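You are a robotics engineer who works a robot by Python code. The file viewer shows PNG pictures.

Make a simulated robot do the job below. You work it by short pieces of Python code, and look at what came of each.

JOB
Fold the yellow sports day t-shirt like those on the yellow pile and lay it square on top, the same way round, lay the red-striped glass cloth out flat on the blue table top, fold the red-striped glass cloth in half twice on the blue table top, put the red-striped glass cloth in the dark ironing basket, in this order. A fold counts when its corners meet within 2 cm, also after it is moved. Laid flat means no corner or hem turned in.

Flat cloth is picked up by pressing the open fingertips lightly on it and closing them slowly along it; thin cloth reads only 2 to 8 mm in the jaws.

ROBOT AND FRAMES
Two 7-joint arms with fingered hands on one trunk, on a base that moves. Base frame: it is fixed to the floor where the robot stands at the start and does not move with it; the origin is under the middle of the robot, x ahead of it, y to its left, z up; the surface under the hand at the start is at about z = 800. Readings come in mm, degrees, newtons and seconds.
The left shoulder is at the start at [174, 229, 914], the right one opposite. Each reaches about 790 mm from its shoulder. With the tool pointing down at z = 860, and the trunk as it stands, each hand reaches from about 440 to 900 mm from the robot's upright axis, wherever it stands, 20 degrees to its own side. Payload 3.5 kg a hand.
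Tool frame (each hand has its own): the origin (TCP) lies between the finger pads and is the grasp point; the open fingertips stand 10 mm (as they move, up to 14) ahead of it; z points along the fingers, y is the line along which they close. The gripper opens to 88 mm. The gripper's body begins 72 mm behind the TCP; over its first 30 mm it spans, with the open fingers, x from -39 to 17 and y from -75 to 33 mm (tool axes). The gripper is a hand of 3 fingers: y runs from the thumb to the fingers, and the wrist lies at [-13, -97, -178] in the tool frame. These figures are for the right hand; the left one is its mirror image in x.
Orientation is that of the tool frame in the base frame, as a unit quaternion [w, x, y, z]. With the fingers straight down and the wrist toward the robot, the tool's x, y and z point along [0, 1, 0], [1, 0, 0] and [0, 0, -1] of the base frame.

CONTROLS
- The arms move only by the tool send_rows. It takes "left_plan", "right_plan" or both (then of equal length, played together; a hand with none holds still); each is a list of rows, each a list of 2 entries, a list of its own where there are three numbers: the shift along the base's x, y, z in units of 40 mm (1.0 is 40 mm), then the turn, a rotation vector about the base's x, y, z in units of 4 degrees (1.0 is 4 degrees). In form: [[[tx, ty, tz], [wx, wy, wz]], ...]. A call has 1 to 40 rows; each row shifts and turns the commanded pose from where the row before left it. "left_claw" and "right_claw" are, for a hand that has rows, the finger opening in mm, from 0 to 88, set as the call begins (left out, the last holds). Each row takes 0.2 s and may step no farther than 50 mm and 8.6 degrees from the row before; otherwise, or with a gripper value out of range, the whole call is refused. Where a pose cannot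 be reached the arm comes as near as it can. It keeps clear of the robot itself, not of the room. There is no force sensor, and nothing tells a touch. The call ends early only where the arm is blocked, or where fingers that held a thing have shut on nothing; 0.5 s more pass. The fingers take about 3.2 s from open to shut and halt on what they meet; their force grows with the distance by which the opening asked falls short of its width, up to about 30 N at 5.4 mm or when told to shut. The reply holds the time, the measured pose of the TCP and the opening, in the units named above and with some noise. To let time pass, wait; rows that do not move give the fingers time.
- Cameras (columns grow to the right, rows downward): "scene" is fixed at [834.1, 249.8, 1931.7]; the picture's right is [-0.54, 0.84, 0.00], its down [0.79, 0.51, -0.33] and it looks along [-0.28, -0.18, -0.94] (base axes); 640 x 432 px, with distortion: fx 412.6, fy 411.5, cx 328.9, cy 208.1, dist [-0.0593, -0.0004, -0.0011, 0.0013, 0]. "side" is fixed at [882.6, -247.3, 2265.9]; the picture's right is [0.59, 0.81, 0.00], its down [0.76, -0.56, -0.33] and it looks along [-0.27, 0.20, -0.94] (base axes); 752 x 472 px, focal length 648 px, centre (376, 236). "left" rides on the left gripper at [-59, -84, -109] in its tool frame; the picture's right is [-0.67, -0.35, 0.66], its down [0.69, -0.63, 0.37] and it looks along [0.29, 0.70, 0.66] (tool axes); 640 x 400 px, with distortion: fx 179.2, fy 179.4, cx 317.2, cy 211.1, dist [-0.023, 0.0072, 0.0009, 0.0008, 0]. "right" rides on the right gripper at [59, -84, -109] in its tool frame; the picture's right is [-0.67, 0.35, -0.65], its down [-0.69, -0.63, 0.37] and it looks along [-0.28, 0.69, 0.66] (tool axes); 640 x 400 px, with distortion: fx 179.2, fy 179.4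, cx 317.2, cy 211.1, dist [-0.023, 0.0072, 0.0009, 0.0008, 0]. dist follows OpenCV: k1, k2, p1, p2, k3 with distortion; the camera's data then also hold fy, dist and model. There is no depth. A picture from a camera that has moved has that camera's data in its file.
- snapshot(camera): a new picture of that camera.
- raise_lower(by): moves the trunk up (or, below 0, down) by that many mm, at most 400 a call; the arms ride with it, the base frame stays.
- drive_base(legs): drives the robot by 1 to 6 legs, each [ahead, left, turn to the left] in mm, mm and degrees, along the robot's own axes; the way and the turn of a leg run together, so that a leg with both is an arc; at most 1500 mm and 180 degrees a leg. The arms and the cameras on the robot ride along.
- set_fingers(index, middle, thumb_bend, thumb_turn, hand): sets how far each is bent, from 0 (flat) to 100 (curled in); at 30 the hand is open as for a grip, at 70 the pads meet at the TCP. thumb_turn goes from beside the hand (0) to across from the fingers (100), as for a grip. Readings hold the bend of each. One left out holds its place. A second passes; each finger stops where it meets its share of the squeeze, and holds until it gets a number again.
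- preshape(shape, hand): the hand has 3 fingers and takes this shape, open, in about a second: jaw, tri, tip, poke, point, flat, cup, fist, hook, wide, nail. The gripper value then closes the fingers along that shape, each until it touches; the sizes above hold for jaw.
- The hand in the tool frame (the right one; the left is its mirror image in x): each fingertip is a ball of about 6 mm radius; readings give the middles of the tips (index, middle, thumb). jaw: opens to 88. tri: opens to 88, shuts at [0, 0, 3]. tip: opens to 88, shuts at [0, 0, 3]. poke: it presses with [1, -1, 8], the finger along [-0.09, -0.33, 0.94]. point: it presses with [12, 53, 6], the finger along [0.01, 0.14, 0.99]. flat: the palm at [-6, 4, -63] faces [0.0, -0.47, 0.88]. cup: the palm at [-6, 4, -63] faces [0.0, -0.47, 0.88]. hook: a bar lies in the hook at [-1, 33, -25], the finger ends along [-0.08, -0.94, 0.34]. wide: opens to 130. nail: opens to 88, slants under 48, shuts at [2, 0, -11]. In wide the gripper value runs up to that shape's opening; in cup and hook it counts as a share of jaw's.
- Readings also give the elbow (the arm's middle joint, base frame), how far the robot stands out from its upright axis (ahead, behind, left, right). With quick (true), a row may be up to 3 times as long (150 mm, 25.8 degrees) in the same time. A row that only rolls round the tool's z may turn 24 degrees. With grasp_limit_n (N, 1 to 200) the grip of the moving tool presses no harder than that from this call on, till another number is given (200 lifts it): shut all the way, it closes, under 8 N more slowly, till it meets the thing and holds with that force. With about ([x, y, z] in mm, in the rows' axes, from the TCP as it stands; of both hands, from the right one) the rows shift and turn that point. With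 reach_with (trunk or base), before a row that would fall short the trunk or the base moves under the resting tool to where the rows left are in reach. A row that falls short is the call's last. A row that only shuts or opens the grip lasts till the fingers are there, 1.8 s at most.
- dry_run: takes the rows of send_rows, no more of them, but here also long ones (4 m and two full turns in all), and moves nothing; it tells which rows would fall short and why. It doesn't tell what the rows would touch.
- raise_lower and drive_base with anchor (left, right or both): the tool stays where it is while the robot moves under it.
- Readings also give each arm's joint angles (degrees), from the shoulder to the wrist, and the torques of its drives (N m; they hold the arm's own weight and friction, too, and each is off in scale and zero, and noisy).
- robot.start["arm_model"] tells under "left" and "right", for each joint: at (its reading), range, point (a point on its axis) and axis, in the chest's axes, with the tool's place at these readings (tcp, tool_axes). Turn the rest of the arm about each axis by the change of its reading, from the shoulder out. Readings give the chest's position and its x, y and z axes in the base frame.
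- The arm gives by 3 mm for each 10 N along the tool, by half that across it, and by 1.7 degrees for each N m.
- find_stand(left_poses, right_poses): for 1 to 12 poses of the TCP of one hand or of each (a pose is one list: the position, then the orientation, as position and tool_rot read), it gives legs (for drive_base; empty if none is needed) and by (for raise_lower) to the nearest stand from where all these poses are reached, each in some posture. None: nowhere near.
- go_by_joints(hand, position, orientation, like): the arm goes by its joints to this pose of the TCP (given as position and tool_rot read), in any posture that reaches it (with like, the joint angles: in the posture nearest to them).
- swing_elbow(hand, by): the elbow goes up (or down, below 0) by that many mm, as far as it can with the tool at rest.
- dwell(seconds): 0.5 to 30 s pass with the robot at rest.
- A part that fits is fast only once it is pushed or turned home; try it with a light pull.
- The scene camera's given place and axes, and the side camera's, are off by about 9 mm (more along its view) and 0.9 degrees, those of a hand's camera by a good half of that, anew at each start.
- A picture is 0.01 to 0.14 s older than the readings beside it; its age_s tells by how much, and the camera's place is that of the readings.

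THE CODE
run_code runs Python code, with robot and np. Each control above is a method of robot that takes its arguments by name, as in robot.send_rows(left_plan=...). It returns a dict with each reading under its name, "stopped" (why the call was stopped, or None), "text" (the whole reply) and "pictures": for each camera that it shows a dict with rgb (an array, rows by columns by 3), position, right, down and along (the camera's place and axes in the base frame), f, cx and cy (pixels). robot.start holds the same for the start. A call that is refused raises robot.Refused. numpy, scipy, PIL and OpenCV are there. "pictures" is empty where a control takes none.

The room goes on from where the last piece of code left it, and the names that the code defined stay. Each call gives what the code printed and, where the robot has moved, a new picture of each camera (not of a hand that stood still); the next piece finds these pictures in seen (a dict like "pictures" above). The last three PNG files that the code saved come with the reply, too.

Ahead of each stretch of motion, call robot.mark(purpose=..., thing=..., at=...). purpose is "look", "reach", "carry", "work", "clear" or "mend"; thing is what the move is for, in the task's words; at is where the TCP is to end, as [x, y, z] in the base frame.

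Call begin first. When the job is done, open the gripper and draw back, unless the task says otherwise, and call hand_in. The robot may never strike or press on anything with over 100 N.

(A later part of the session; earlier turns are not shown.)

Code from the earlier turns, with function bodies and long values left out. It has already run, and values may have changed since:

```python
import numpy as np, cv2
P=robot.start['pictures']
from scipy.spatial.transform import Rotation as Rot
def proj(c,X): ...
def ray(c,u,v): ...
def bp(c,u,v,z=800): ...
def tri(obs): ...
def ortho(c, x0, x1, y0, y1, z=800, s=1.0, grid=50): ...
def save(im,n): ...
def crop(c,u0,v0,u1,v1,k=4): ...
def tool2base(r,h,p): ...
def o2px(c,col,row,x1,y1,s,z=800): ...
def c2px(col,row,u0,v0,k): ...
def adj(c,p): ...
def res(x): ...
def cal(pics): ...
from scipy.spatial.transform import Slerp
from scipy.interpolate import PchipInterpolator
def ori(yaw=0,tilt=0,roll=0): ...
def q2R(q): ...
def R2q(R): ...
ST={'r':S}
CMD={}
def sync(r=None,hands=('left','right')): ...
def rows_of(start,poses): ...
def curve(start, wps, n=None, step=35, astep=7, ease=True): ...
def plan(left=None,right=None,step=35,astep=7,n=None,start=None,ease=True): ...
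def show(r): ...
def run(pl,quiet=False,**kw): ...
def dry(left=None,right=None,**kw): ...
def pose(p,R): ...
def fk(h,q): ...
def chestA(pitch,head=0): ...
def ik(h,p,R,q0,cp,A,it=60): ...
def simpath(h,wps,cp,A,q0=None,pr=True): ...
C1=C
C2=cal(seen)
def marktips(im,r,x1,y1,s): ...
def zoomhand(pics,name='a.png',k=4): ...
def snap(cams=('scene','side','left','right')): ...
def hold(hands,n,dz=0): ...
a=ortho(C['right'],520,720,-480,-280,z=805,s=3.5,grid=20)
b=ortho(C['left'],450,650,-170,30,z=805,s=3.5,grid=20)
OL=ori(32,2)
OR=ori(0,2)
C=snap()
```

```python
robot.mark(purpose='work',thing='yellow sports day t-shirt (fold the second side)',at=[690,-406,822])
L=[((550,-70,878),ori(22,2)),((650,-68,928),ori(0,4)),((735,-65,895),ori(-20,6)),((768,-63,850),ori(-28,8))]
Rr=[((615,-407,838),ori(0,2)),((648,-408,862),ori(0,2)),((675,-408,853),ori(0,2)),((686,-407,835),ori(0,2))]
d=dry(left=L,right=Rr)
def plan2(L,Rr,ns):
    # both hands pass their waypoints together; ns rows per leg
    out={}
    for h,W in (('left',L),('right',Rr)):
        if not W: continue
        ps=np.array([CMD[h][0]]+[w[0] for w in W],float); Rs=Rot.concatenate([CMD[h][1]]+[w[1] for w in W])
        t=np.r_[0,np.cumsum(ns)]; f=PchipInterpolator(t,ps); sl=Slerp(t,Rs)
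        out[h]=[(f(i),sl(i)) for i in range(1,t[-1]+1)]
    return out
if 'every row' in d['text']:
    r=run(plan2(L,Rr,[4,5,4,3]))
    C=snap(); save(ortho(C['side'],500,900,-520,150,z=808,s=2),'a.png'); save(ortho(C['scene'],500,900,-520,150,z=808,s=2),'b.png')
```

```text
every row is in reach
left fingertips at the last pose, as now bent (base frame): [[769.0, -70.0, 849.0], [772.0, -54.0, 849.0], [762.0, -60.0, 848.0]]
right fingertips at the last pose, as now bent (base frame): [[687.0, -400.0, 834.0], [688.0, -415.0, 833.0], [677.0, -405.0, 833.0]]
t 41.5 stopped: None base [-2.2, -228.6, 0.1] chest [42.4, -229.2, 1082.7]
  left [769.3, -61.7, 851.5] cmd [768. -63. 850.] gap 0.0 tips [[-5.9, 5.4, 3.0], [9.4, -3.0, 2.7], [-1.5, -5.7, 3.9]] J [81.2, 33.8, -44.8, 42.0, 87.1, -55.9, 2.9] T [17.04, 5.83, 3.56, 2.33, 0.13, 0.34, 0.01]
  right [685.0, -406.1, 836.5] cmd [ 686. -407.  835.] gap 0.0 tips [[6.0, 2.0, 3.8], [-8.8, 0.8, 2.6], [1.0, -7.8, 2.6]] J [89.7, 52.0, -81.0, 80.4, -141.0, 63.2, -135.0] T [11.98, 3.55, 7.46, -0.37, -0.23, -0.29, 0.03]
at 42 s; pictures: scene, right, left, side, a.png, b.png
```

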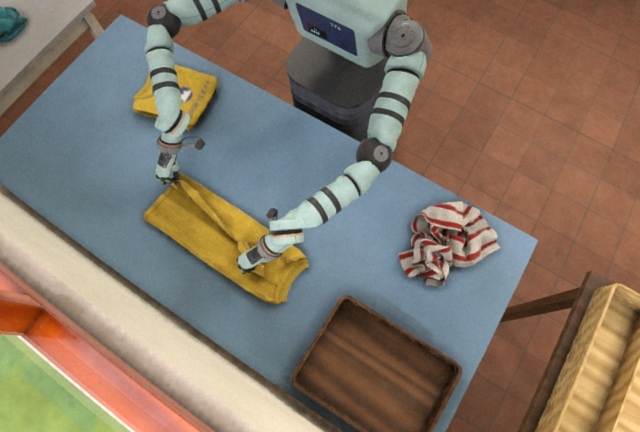

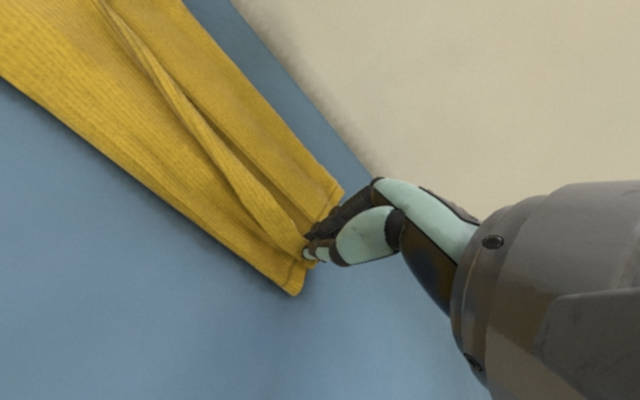

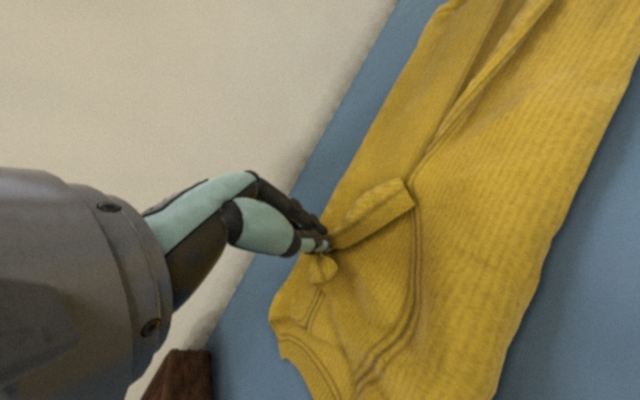

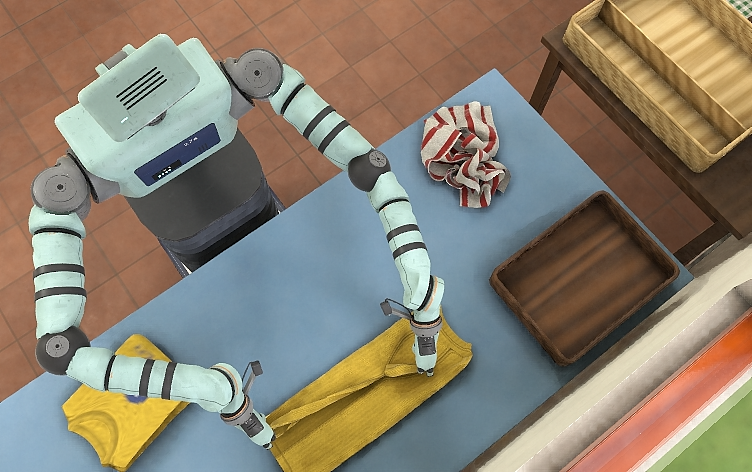

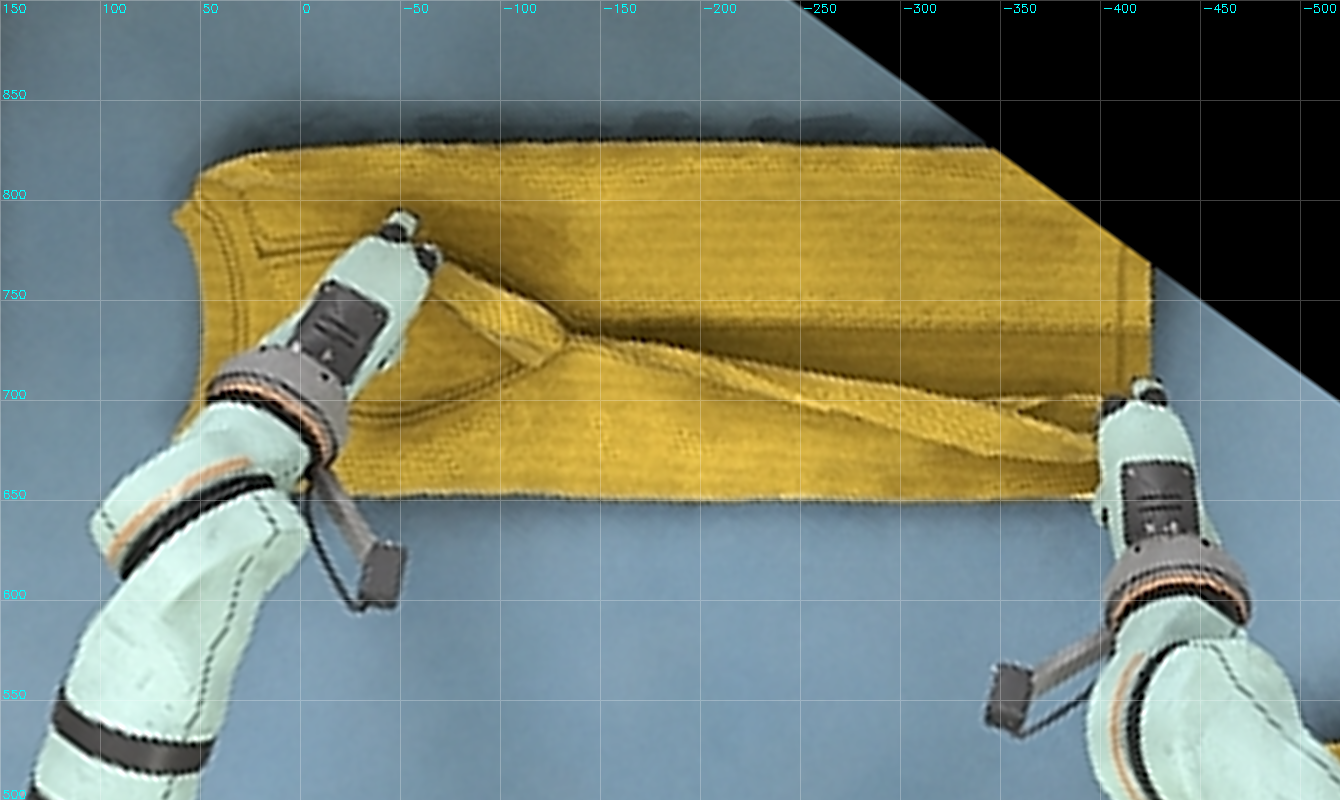

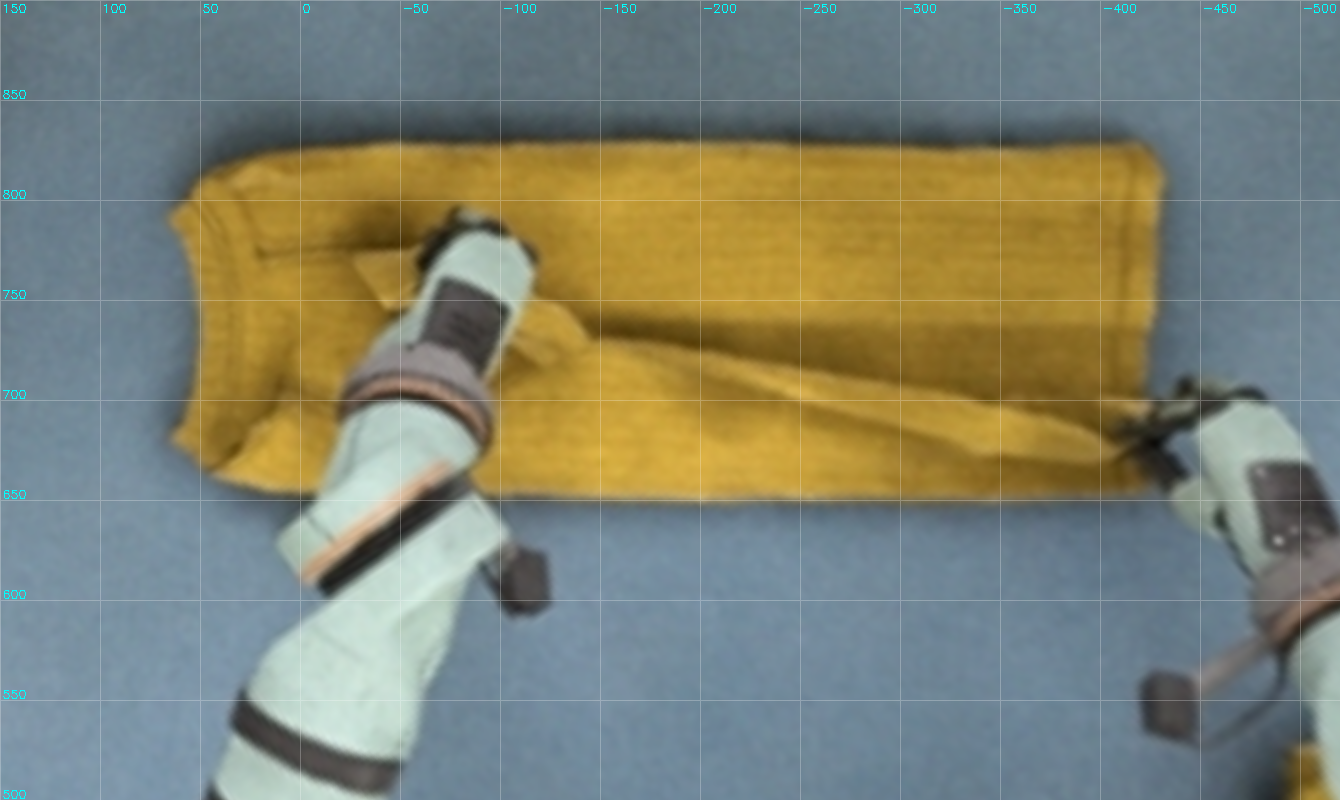

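```python
L=[((755,-63,843),ori(-28,4)),((753,-63,828),ori(-28,0))]
Rr=[((678,-407,832),ori(0,0)),((677,-407,821),ori(0,0))]
r=run(plan2(L,Rr,[2,2]))
C=snap(); save(ortho(C['side'],580,880,-470,100,z=808,s=2.4),'a.png'); zoomhand(C,'b.png')
```

```text
t 47.7 stopped: None base [-2.2, -228.6, 0.1] chest [41.6, -229.1, 1083.8]
  left [752.3, -61.4, 829.7] cmd [753. -63. 828.] gap 0.0 tips [[-6.8, 6.2, 4.3], [9.4, -3.0, 2.7], [-1.7, -5.7, 3.4]] J [82.6, 31.3, -46.7, 37.9, 88.0, -63.0, 5.5] T [17.32, 5.37, 3.5, 1.97, 0.17, 0.23, -0.02]
  right [675.9, -406.1, 822.8] cmd [ 677. -407.  821.] gap 0.0 tips [[6.0, 2.0, 3.8], [-8.8, 0.8, 2.6], [1.2, -6.6, 2.5]] J [87.6, 51.4, -79.9, 80.8, -142.0, 64.5, -135.7] T [12.45, 4.12, 7.37, 0.08, -0.22, -0.18, 0.0]
at 49 s; pictures: scene, right, left, side, a.png, b.png
```

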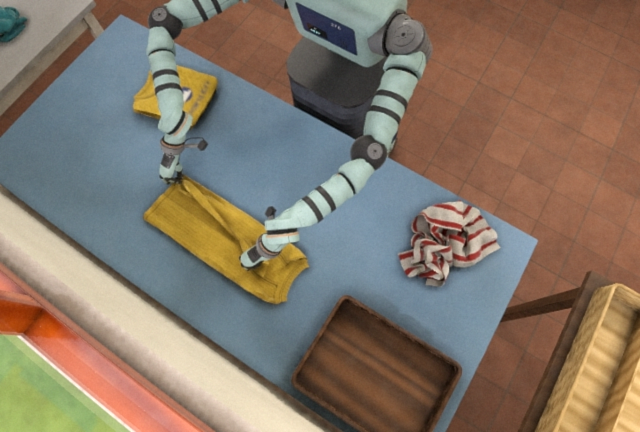

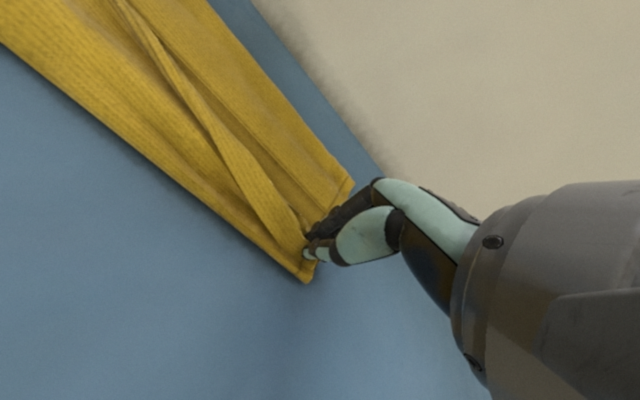

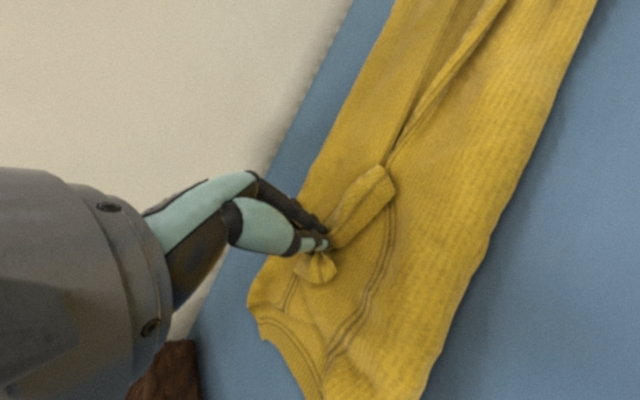

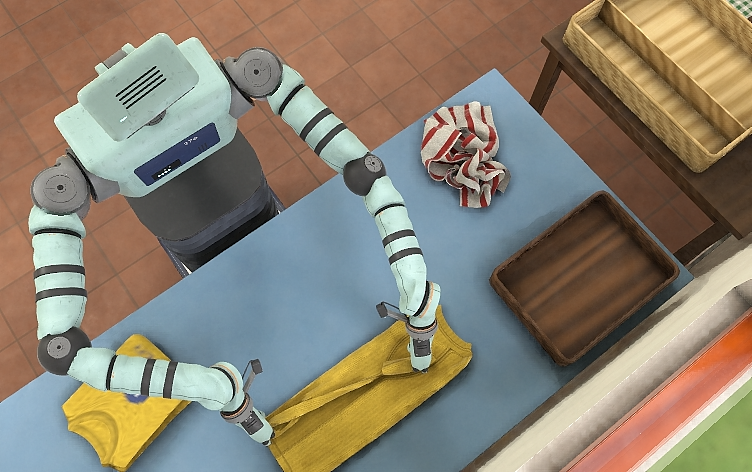

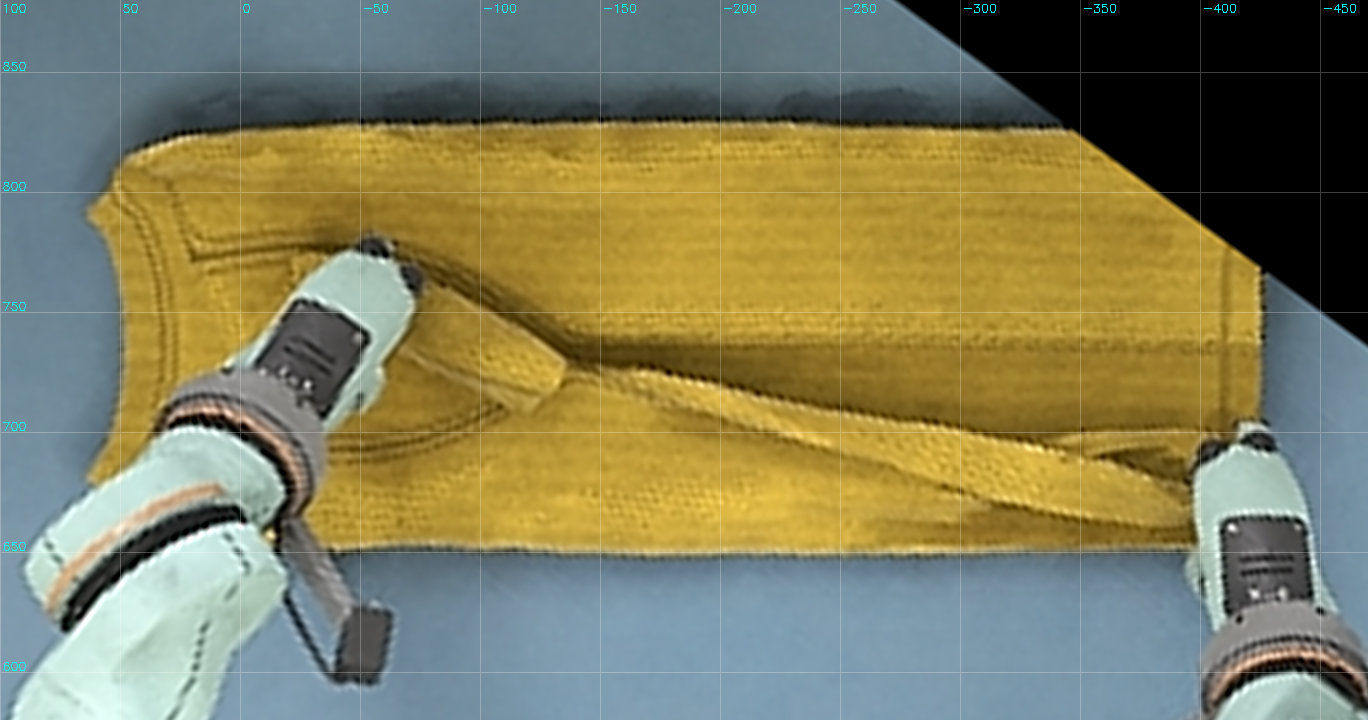

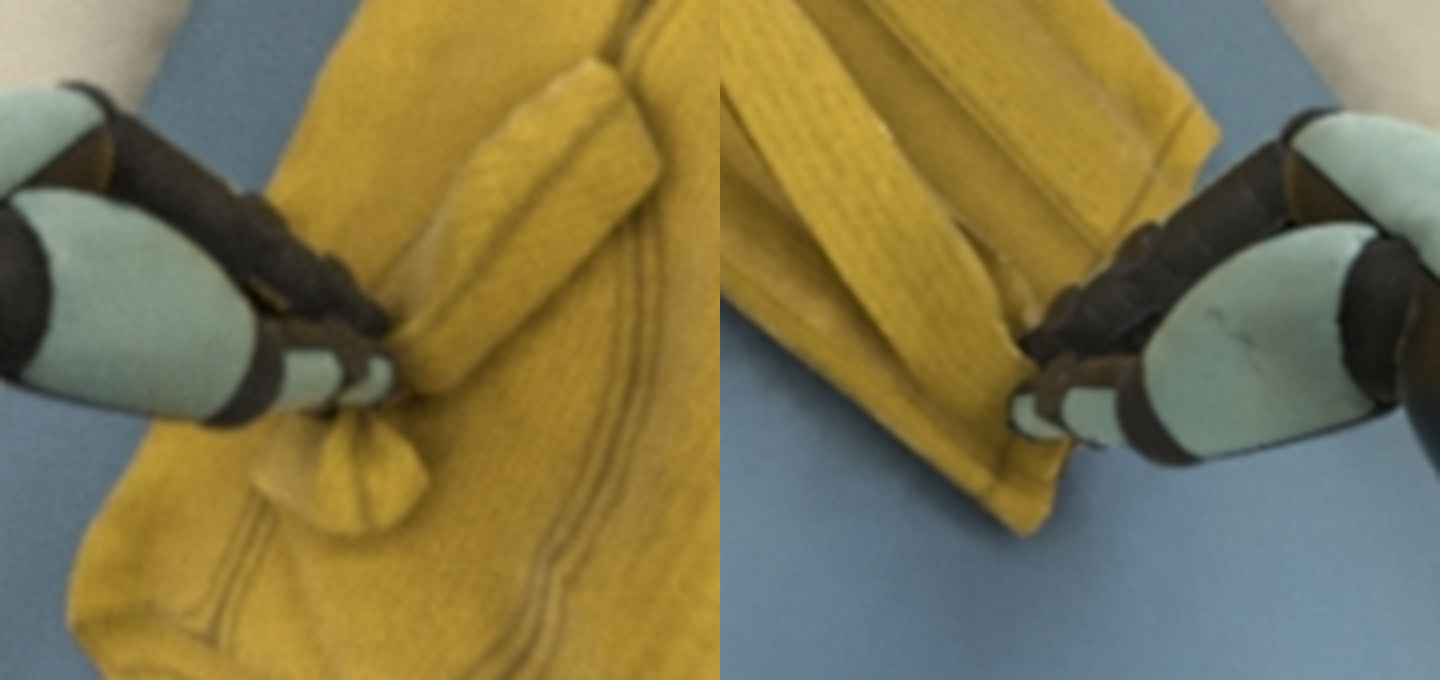

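```python
robot.mark(purpose='clear',thing='yellow sports day t-shirt',at=[690,-407,900])
r=run(hold(['left','right'],4,2),left_claw=30,right_claw=30,quiet=True)
L=[((768,-70,845),ori(-28,0)),((760,-30,905),ori(-35,0))]
Rr=[((695,-407,838),ori(0,0)),((690,-400,900),ori(5,0))]
r=run(plan2(L,Rr,[3,3]))
C=snap(); save(ortho(C['side'],580,880,-470,100,z=810,s=2.4),'a.png'); save(ortho(C['scene'],580,880,-470,100,z=810,s=2.4),'b.png')
```

```text
t 52.8 stopped: None base [-2.2, -228.6, 0.1] chest [41.9, -229.3, 1083.8]
  left [759.1, -28.4, 907.4] cmd [760. -30. 905.] gap 31.1 tips [[-5.3, 20.4, 3.0], [9.1, 20.6, 2.9], [0.0, -22.0, 1.6]] J [90.5, 32.7, -38.6, 28.0, 96.5, -75.9, -7.4] T [18.12, 5.2, 2.53, 1.9, 0.18, 0.26, -0.05]
  right [688.1, -398.8, 902.5] cmd [ 690. -400.  900.] gap 30.7 tips [[5.2, 21.4, 3.8], [-7.6, 21.6, 3.1], [0.2, -21.8, 1.5]] J [95.6, 53.5, -78.5, 79.0, -131.4, 67.7, -148.6] T [12.85, 3.45, 7.41, -0.22, -0.2, -0.23, 0.08]
at 53 s; pictures: scene, right, left, side, a.png, b.png
```

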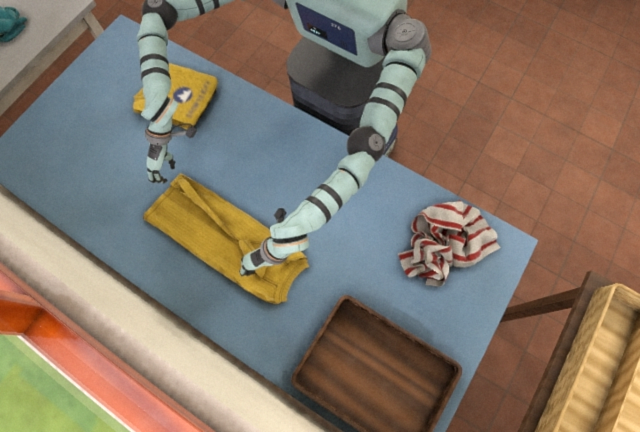

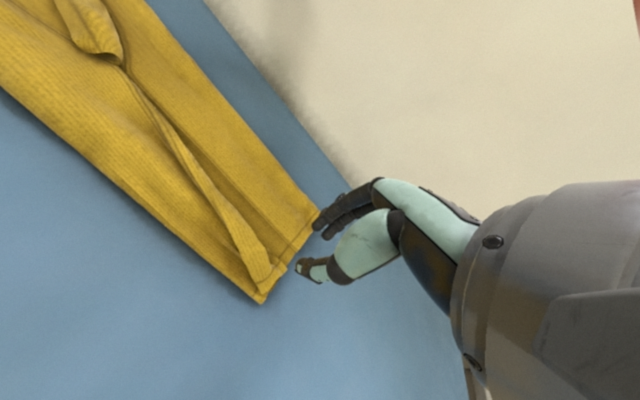

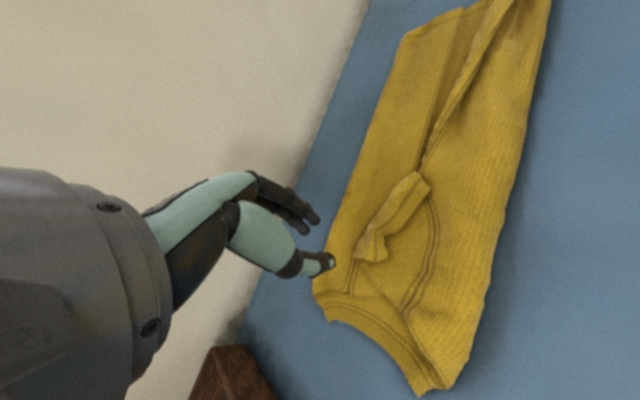

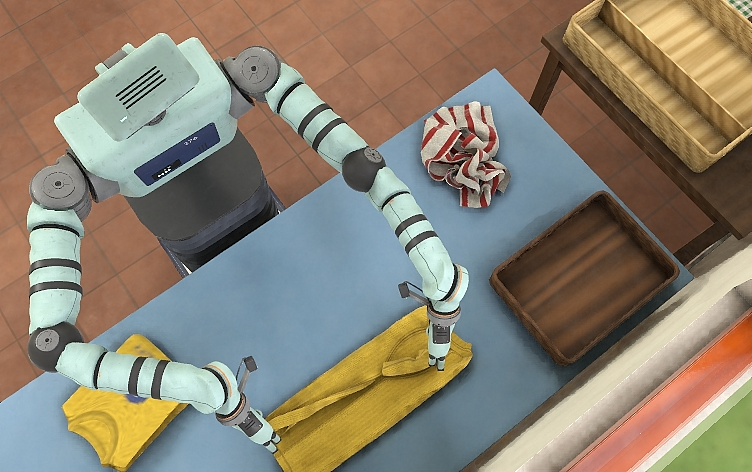

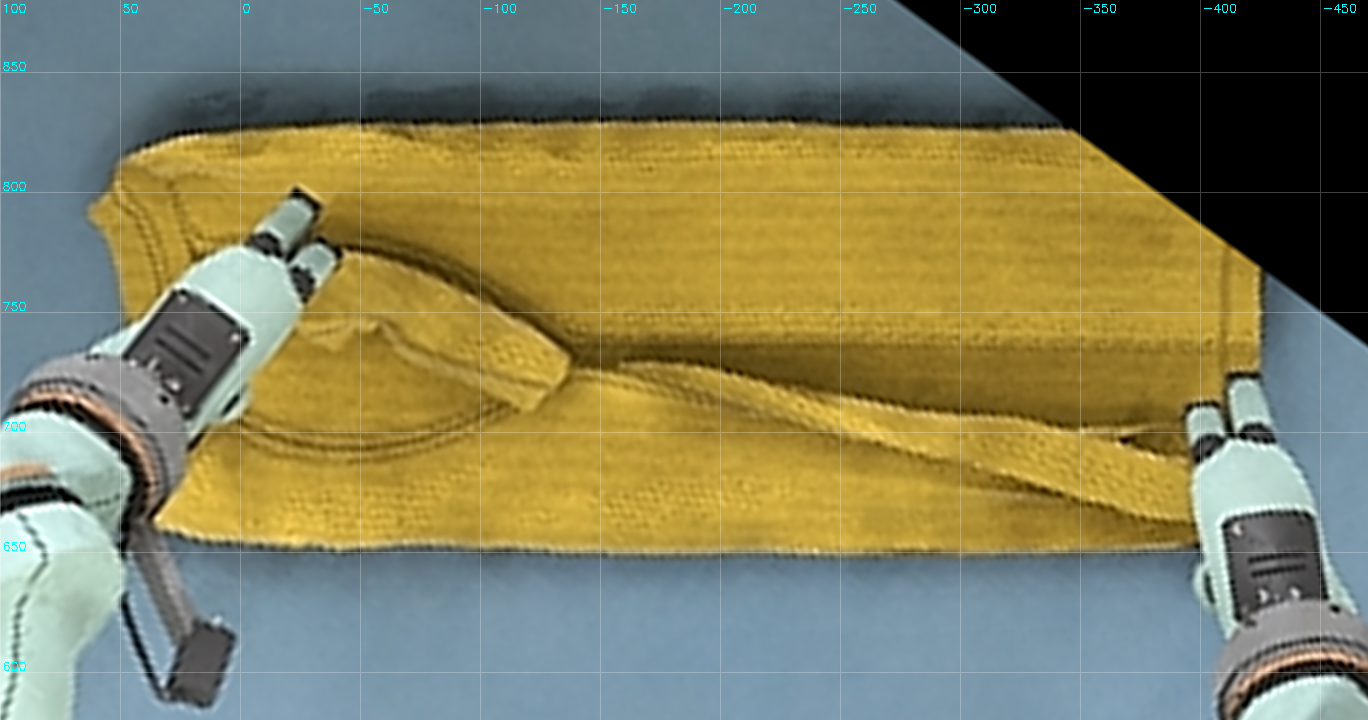

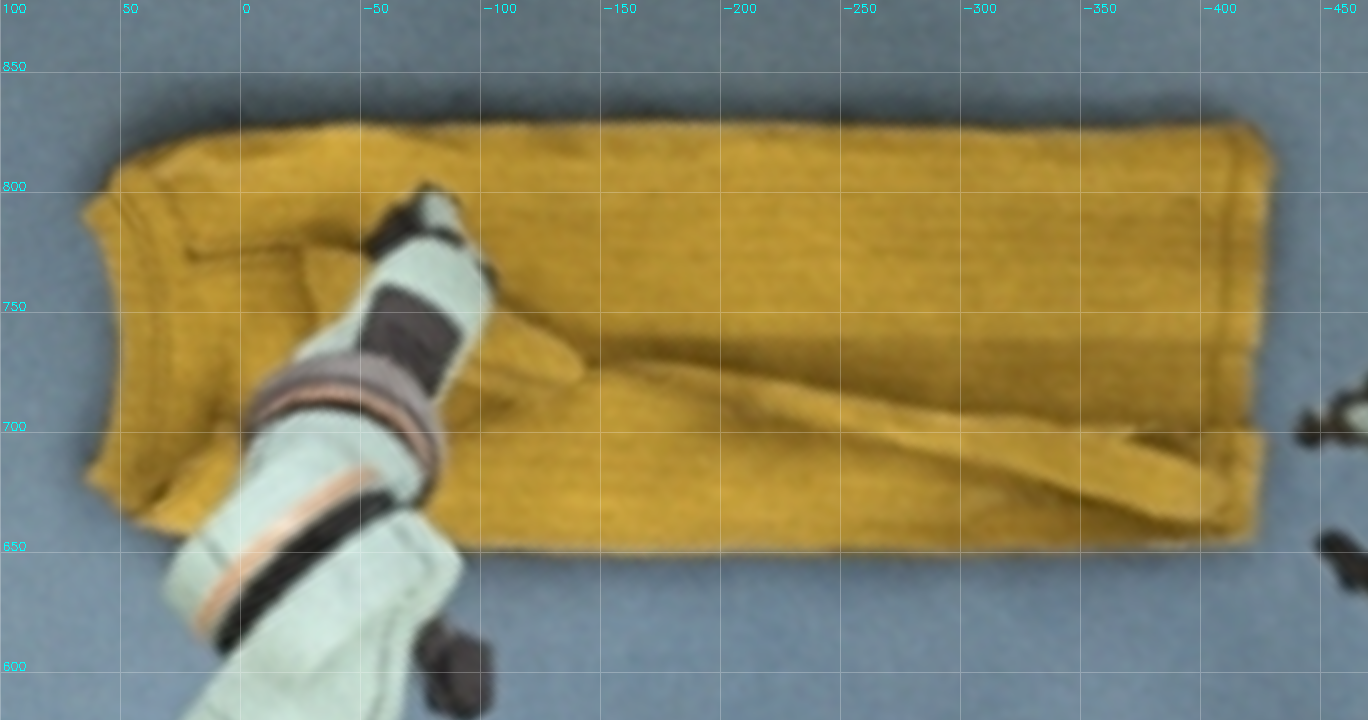

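```python
C=snap()
save(crop(C['right'],80,0,340,320,4),'a.png'); save(crop(C['left'],300,130,520,400,4),'b.png')
save(np.vstack([ortho(C['left'],620,850,-450,80,z=815,s=2.4,grid=20),ortho(C['right'],620,850,-450,80,z=815,s=2.4,grid=20)]),'c.png')
```

```text
at 53 s; pictures: a.png, b.png, c.png
```

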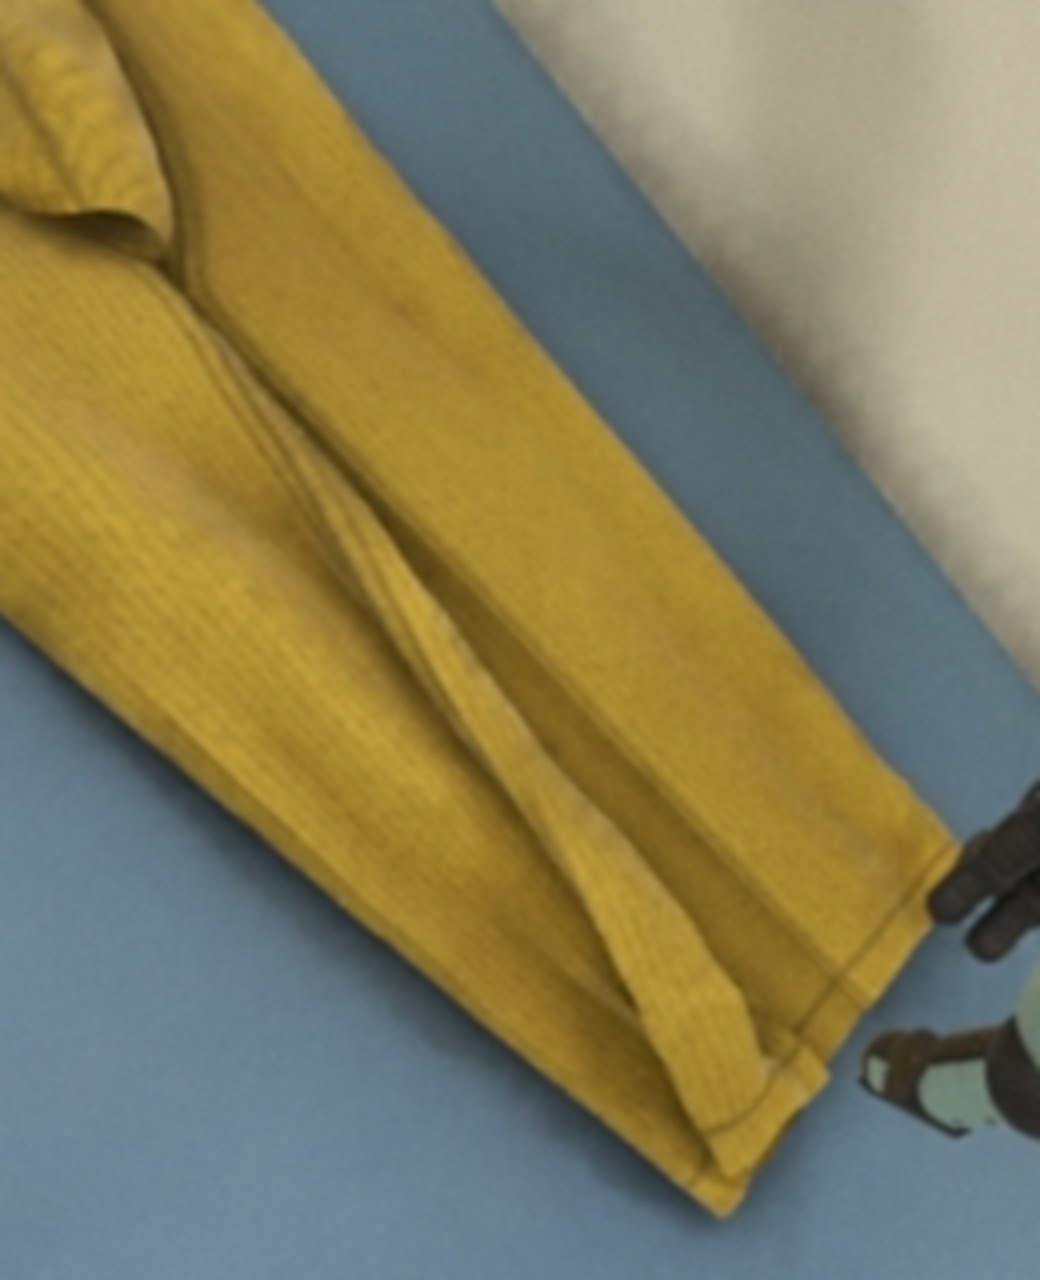

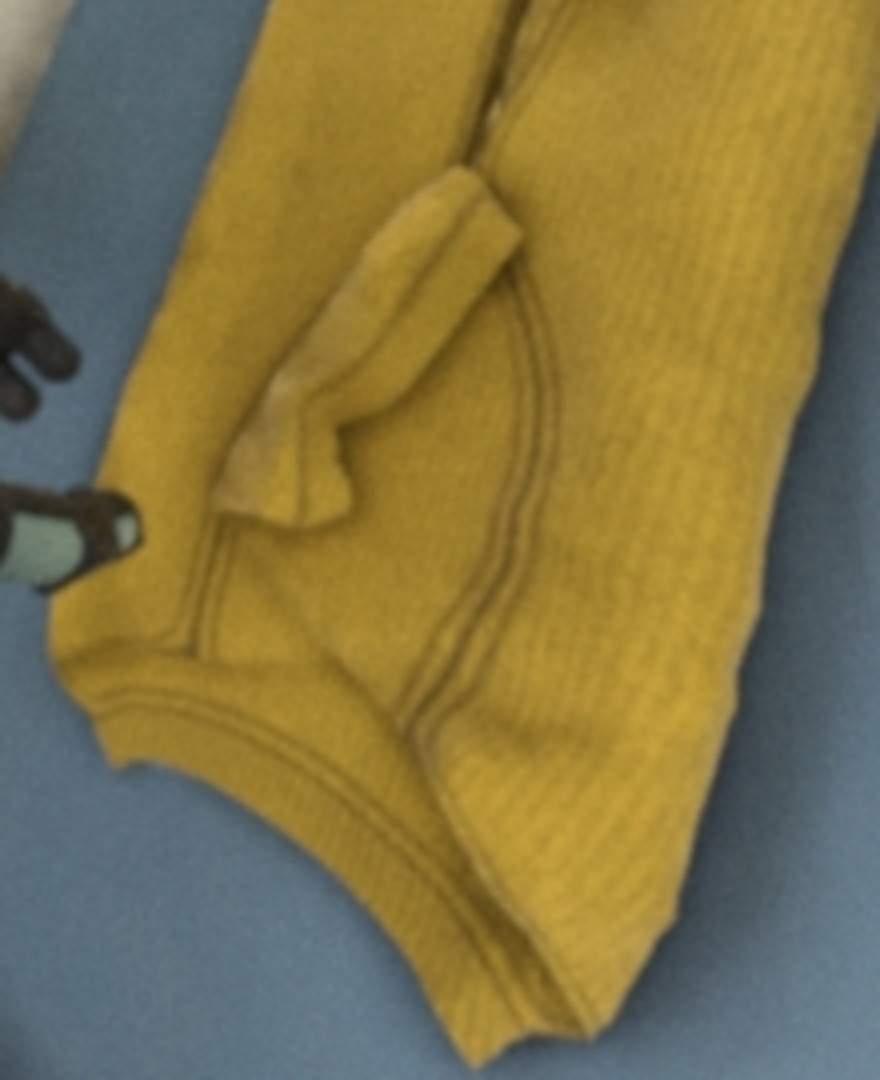

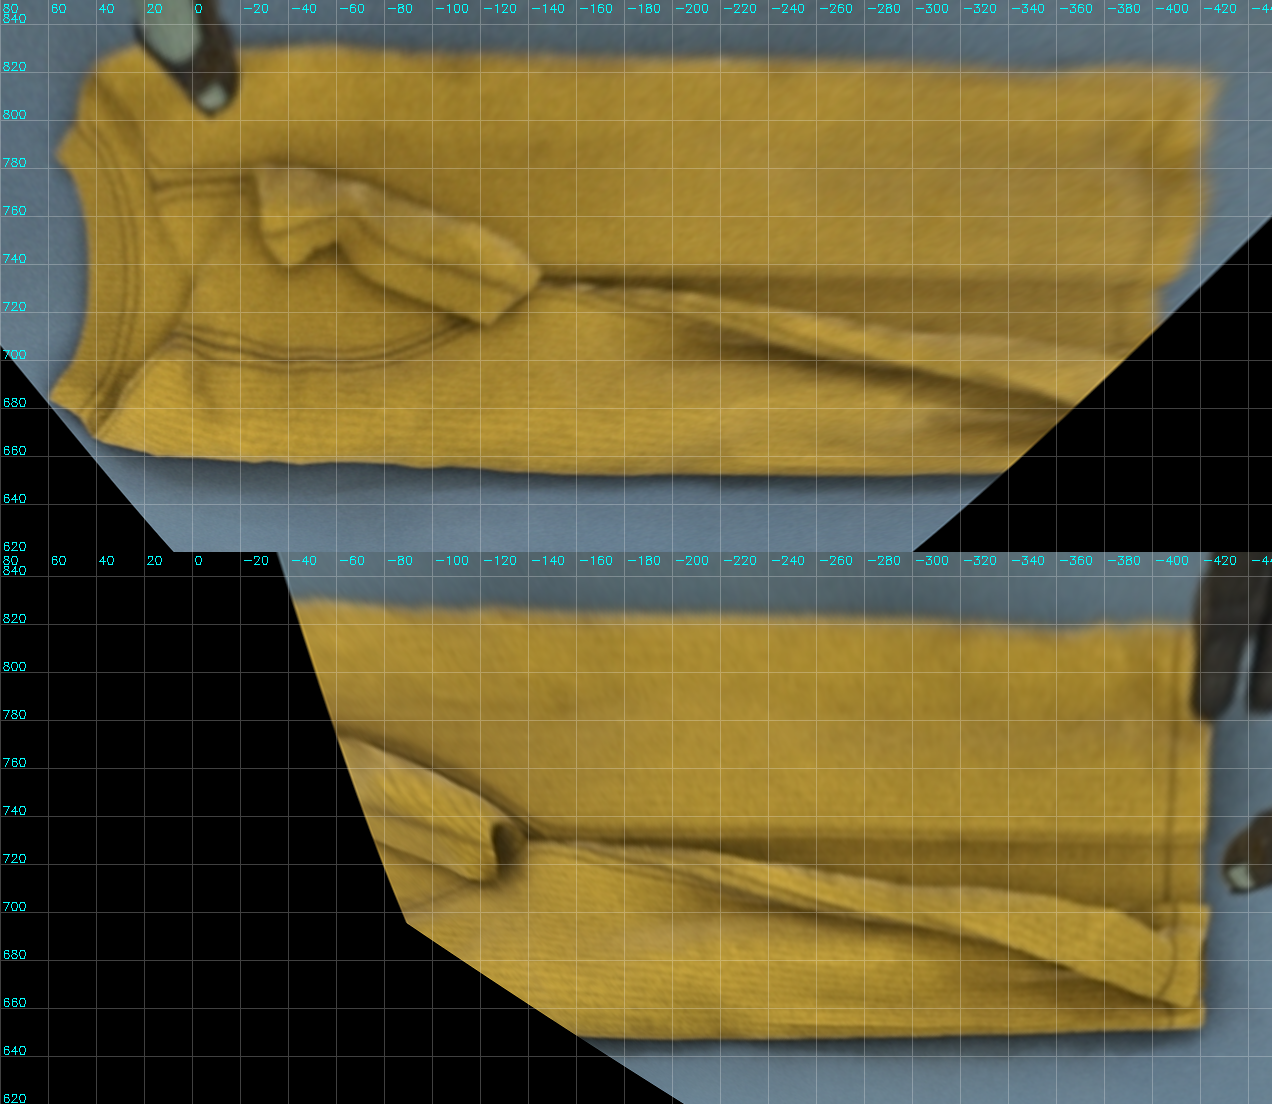

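```python
CMD['left']=(CMD['left'][0]+[-0.8,1.5,1.7],CMD['left'][1]); CMD['right']=(CMD['right'][0]+[-1.3,1.0,1.7],CMD['right'][1])
def tipTCP(h,pt,R,which=(0,1)):
    t=np.array(ST['r'][h+'_fingertips'])[list(which)].mean(0)
    return np.array(pt,float)-R.apply(t)
OL=ori(-20,-8); OR=ori(0,-8)
L=[(tipTCP('left',p,OL),OL) for p in [(733,-80,845),(734,-84,817),(800,-104,816),(806,-106,835)]]
Rr=[(tipTCP('right',p,OR),OR) for p in [(670,-388,842),(671,-388,814),(730,-390,813),(736,-390,832)]]
d=dry(left=L,right=Rr)
if 'every row' in d['text']:
    robot.mark(purpose='mend',thing='yellow sports day t-shirt (smooth the turned-back cuff and side edge)',at=Rr[2][0].round().tolist())
    r=run(plan2(L[:2],Rr[:2],[4,3]))
    C=snap(); zoomhand(C)
```

```text
left hand would fall short: row 3, 4 (row 3: the arm is stretched; short by 34.0 mm and 0.0 degrees; the last pose is in reach with the trunk moved by -100.0 mm; with reach_with the robot looks for a place from which the rows are in reach)
left fingertips at the last pose, as now bent (base frame): [[804.0, -113.0, 835.0], [809.0, -100.0, 835.0], [766.0, -94.0, 842.0]]
right fingertips at the last pose, as now bent (base frame): [[735.0, -384.0, 832.0], [735.0, -398.0, 833.0], [693.0, -389.0, 840.0]]
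at 53 s; pictures: scene, side
```

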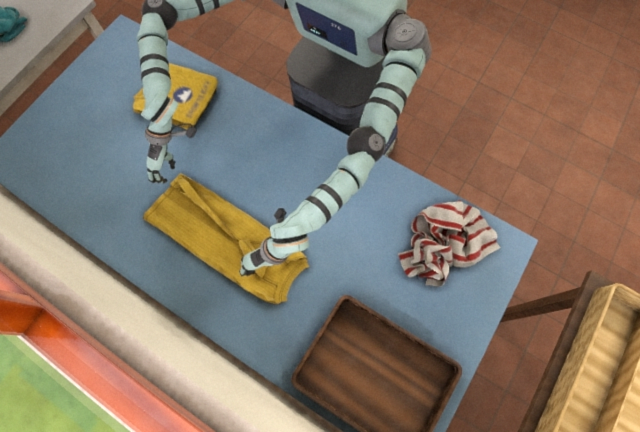

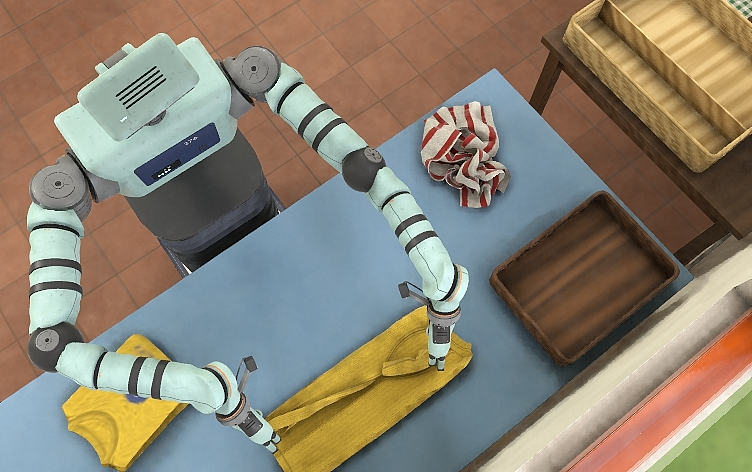

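```python
save(np.hstack([crop(C1['scene'],260,0,440,180,4),crop(C1['side'],110,110,290,290,4)]),'a.png')
save(np.hstack([crop(P['scene'],320,20,500,200,4),crop(P['side'],170,40,370,220,4)]),'b.png')
```

```text
at 53 s; pictures: a.png, b.png
```

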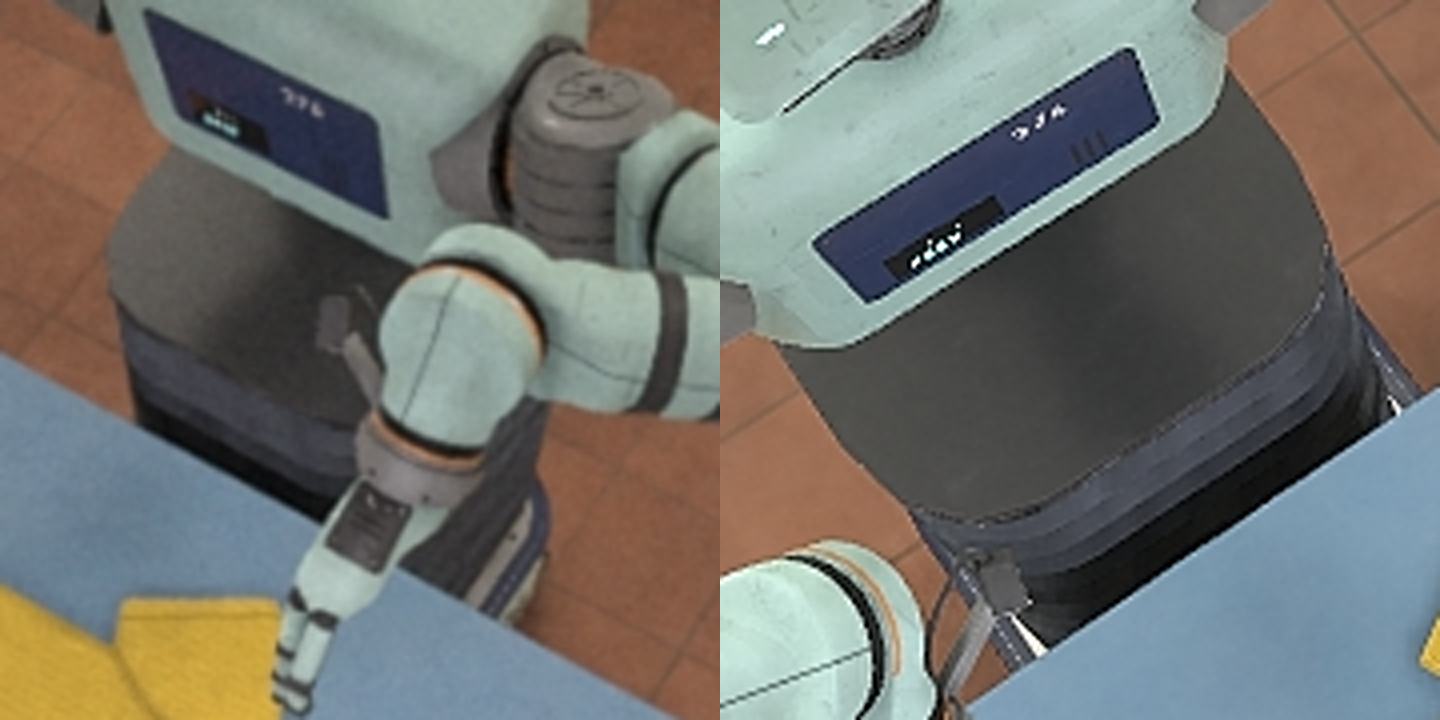

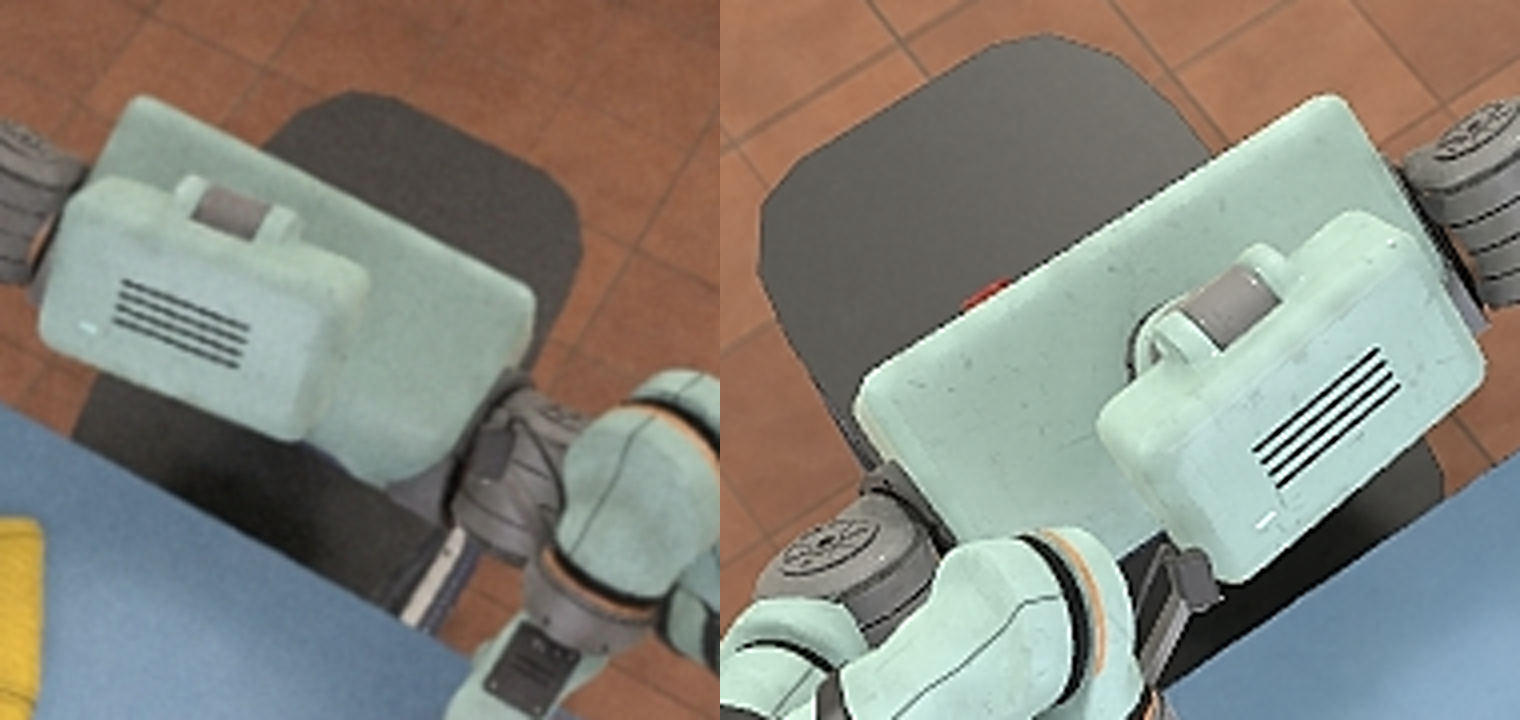

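```python
for a,b in [((135,325),(240,520)),((112,290),(195,510))]:
    print(tri([(C1['scene'],*c2px(*a,260,0,4)),(C1['side'],*c2px(*b,110,110,4))]))
for z in (650,700,750,800,850):
    print(z,bp(C1['side'],*c2px(450,428,110,110,4),z).round(),bp(C1['scene'],*c2px(230,382,260,0,4),z).round(),bp(C1['side'],*c2px(240,520,110,110,4),z).round(),bp(C1['side'],*c2px(600,300,110,110,4),z).round())
save(np.hstack([crop(C2['scene'],260,0,440,180,4),crop(C2['side'],110,110,290,290,4)]),'a.png')
```

```text
(array([ 139.43228902, -365.26774868,  718.90102159]), [7.002540027798354, 7.002540027798213])
(array([ 141.40926353, -381.36896195,  762.37853935]), [9.782133304187914, 9.782133304187761])
650 [ 125. -223.  650.] [ 114. -290.  650.] [  99. -369.  650.] [107. -92. 650.]
700 [ 149. -224.  700.] [ 142. -269.  700.] [ 123. -366.  700.] [130. -97. 700.]
750 [ 172. -225.  750.] [ 170. -248.  750.] [ 147. -362.  750.] [ 154. -102.  750.]
800 [ 195. -226.  800.] [ 198. -227.  800.] [ 171. -358.  800.] [ 178. -107.  800.]
850 [ 219. -227.  850.] [ 226. -206.  850.] [ 195. -355.  850.] [ 202. -112.  850.]
at 53 s; pictures: a.png
```

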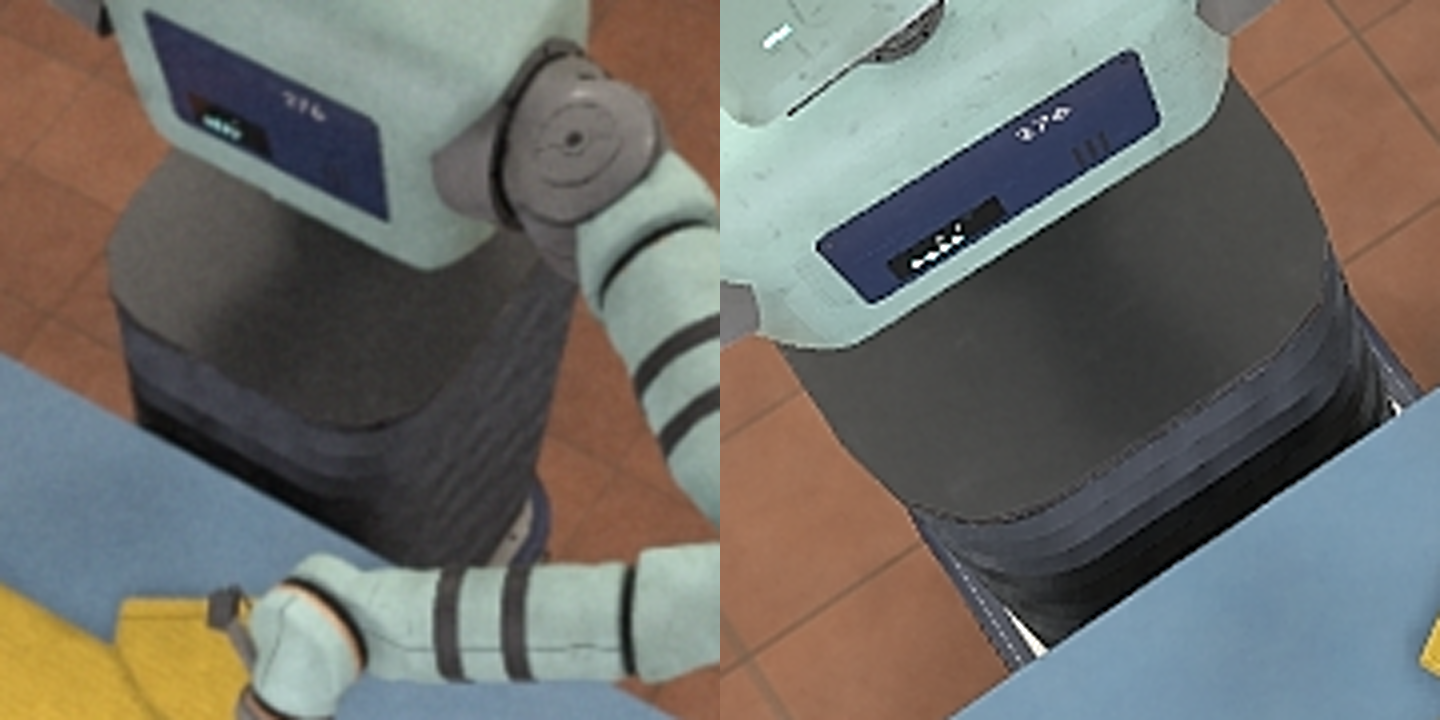

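```python
def chest(by,bx,byy):
    f=by/150
    return np.array([122-80.5*f+bx,byy,902+181*f]),chestA(29.2-16.3*f)
def interp(wps,k=3):
    out=[wps[0]]
    for a,b in zip(wps[:-1],wps[1:]):
        sl=Slerp([0,1],Rot.concatenate([a[1],b[1]]))
        for i in range(1,k+1): out.append((np.array(a[0])*(1-i/k)+np.array(b[0])*i/k,sl(i/k)))
    return out
import itertools
for by,yb in itertools.product((20,70),(-190,-230,-270)):
    cp,A=chest(by,33,yb)
    res_=[]
    for far in ('left','right'):
        e=[]
        for h in ('left','right'):
            x=812 if h==far else 668; yaw=-20 if h=='left' else 20
            w=[((x,-405,812),ori(yaw,0,0)),((x,-190,980),ori(yaw,15,0)),((x,30,835),ori(yaw,20,0))]
            q=np.array(ST['r'][h+'_joint angles']); ee=[]
            for p,R in w:
                q,a,b=ik(h,p,R,q,cp,A); ee.append(round(a+3*b))
            e.append(ee)
        res_.append((far,e))
    print(by,yb,res_)
```

```text
20 -190 [('left', [[72, 39, 110], [0, 0, 0]]), ('right', [[0, 0, 0], [18, 0, 22]])]
20 -230 [('left', [[48, 0, 0], [0, 0, 0]]), ('right', [[0, 0, 0], [9, 0, 52]])]
20 -270 [('left', [[26, 0, 0], [0, 0, 0]]), ('right', [[0, 0, 0], [2, 0, 81]])]
70 -190 [('left', [[94, 0, 0], [0, 0, 0]]), ('right', [[0, 0, 0], [21, 0, 47]])]
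70 -230 [('left', [[70, 0, 0], [0, 0, 0]]), ('right', [[0, 0, 0], [14, 0, 76]])]
70 -270 [('left', [[47, 52, 73], [0, 0, 0]]), ('right', [[0, 0, 0], [8, 0, 104]])]
at 53 s; pictures: none, as the robot has not moved
```

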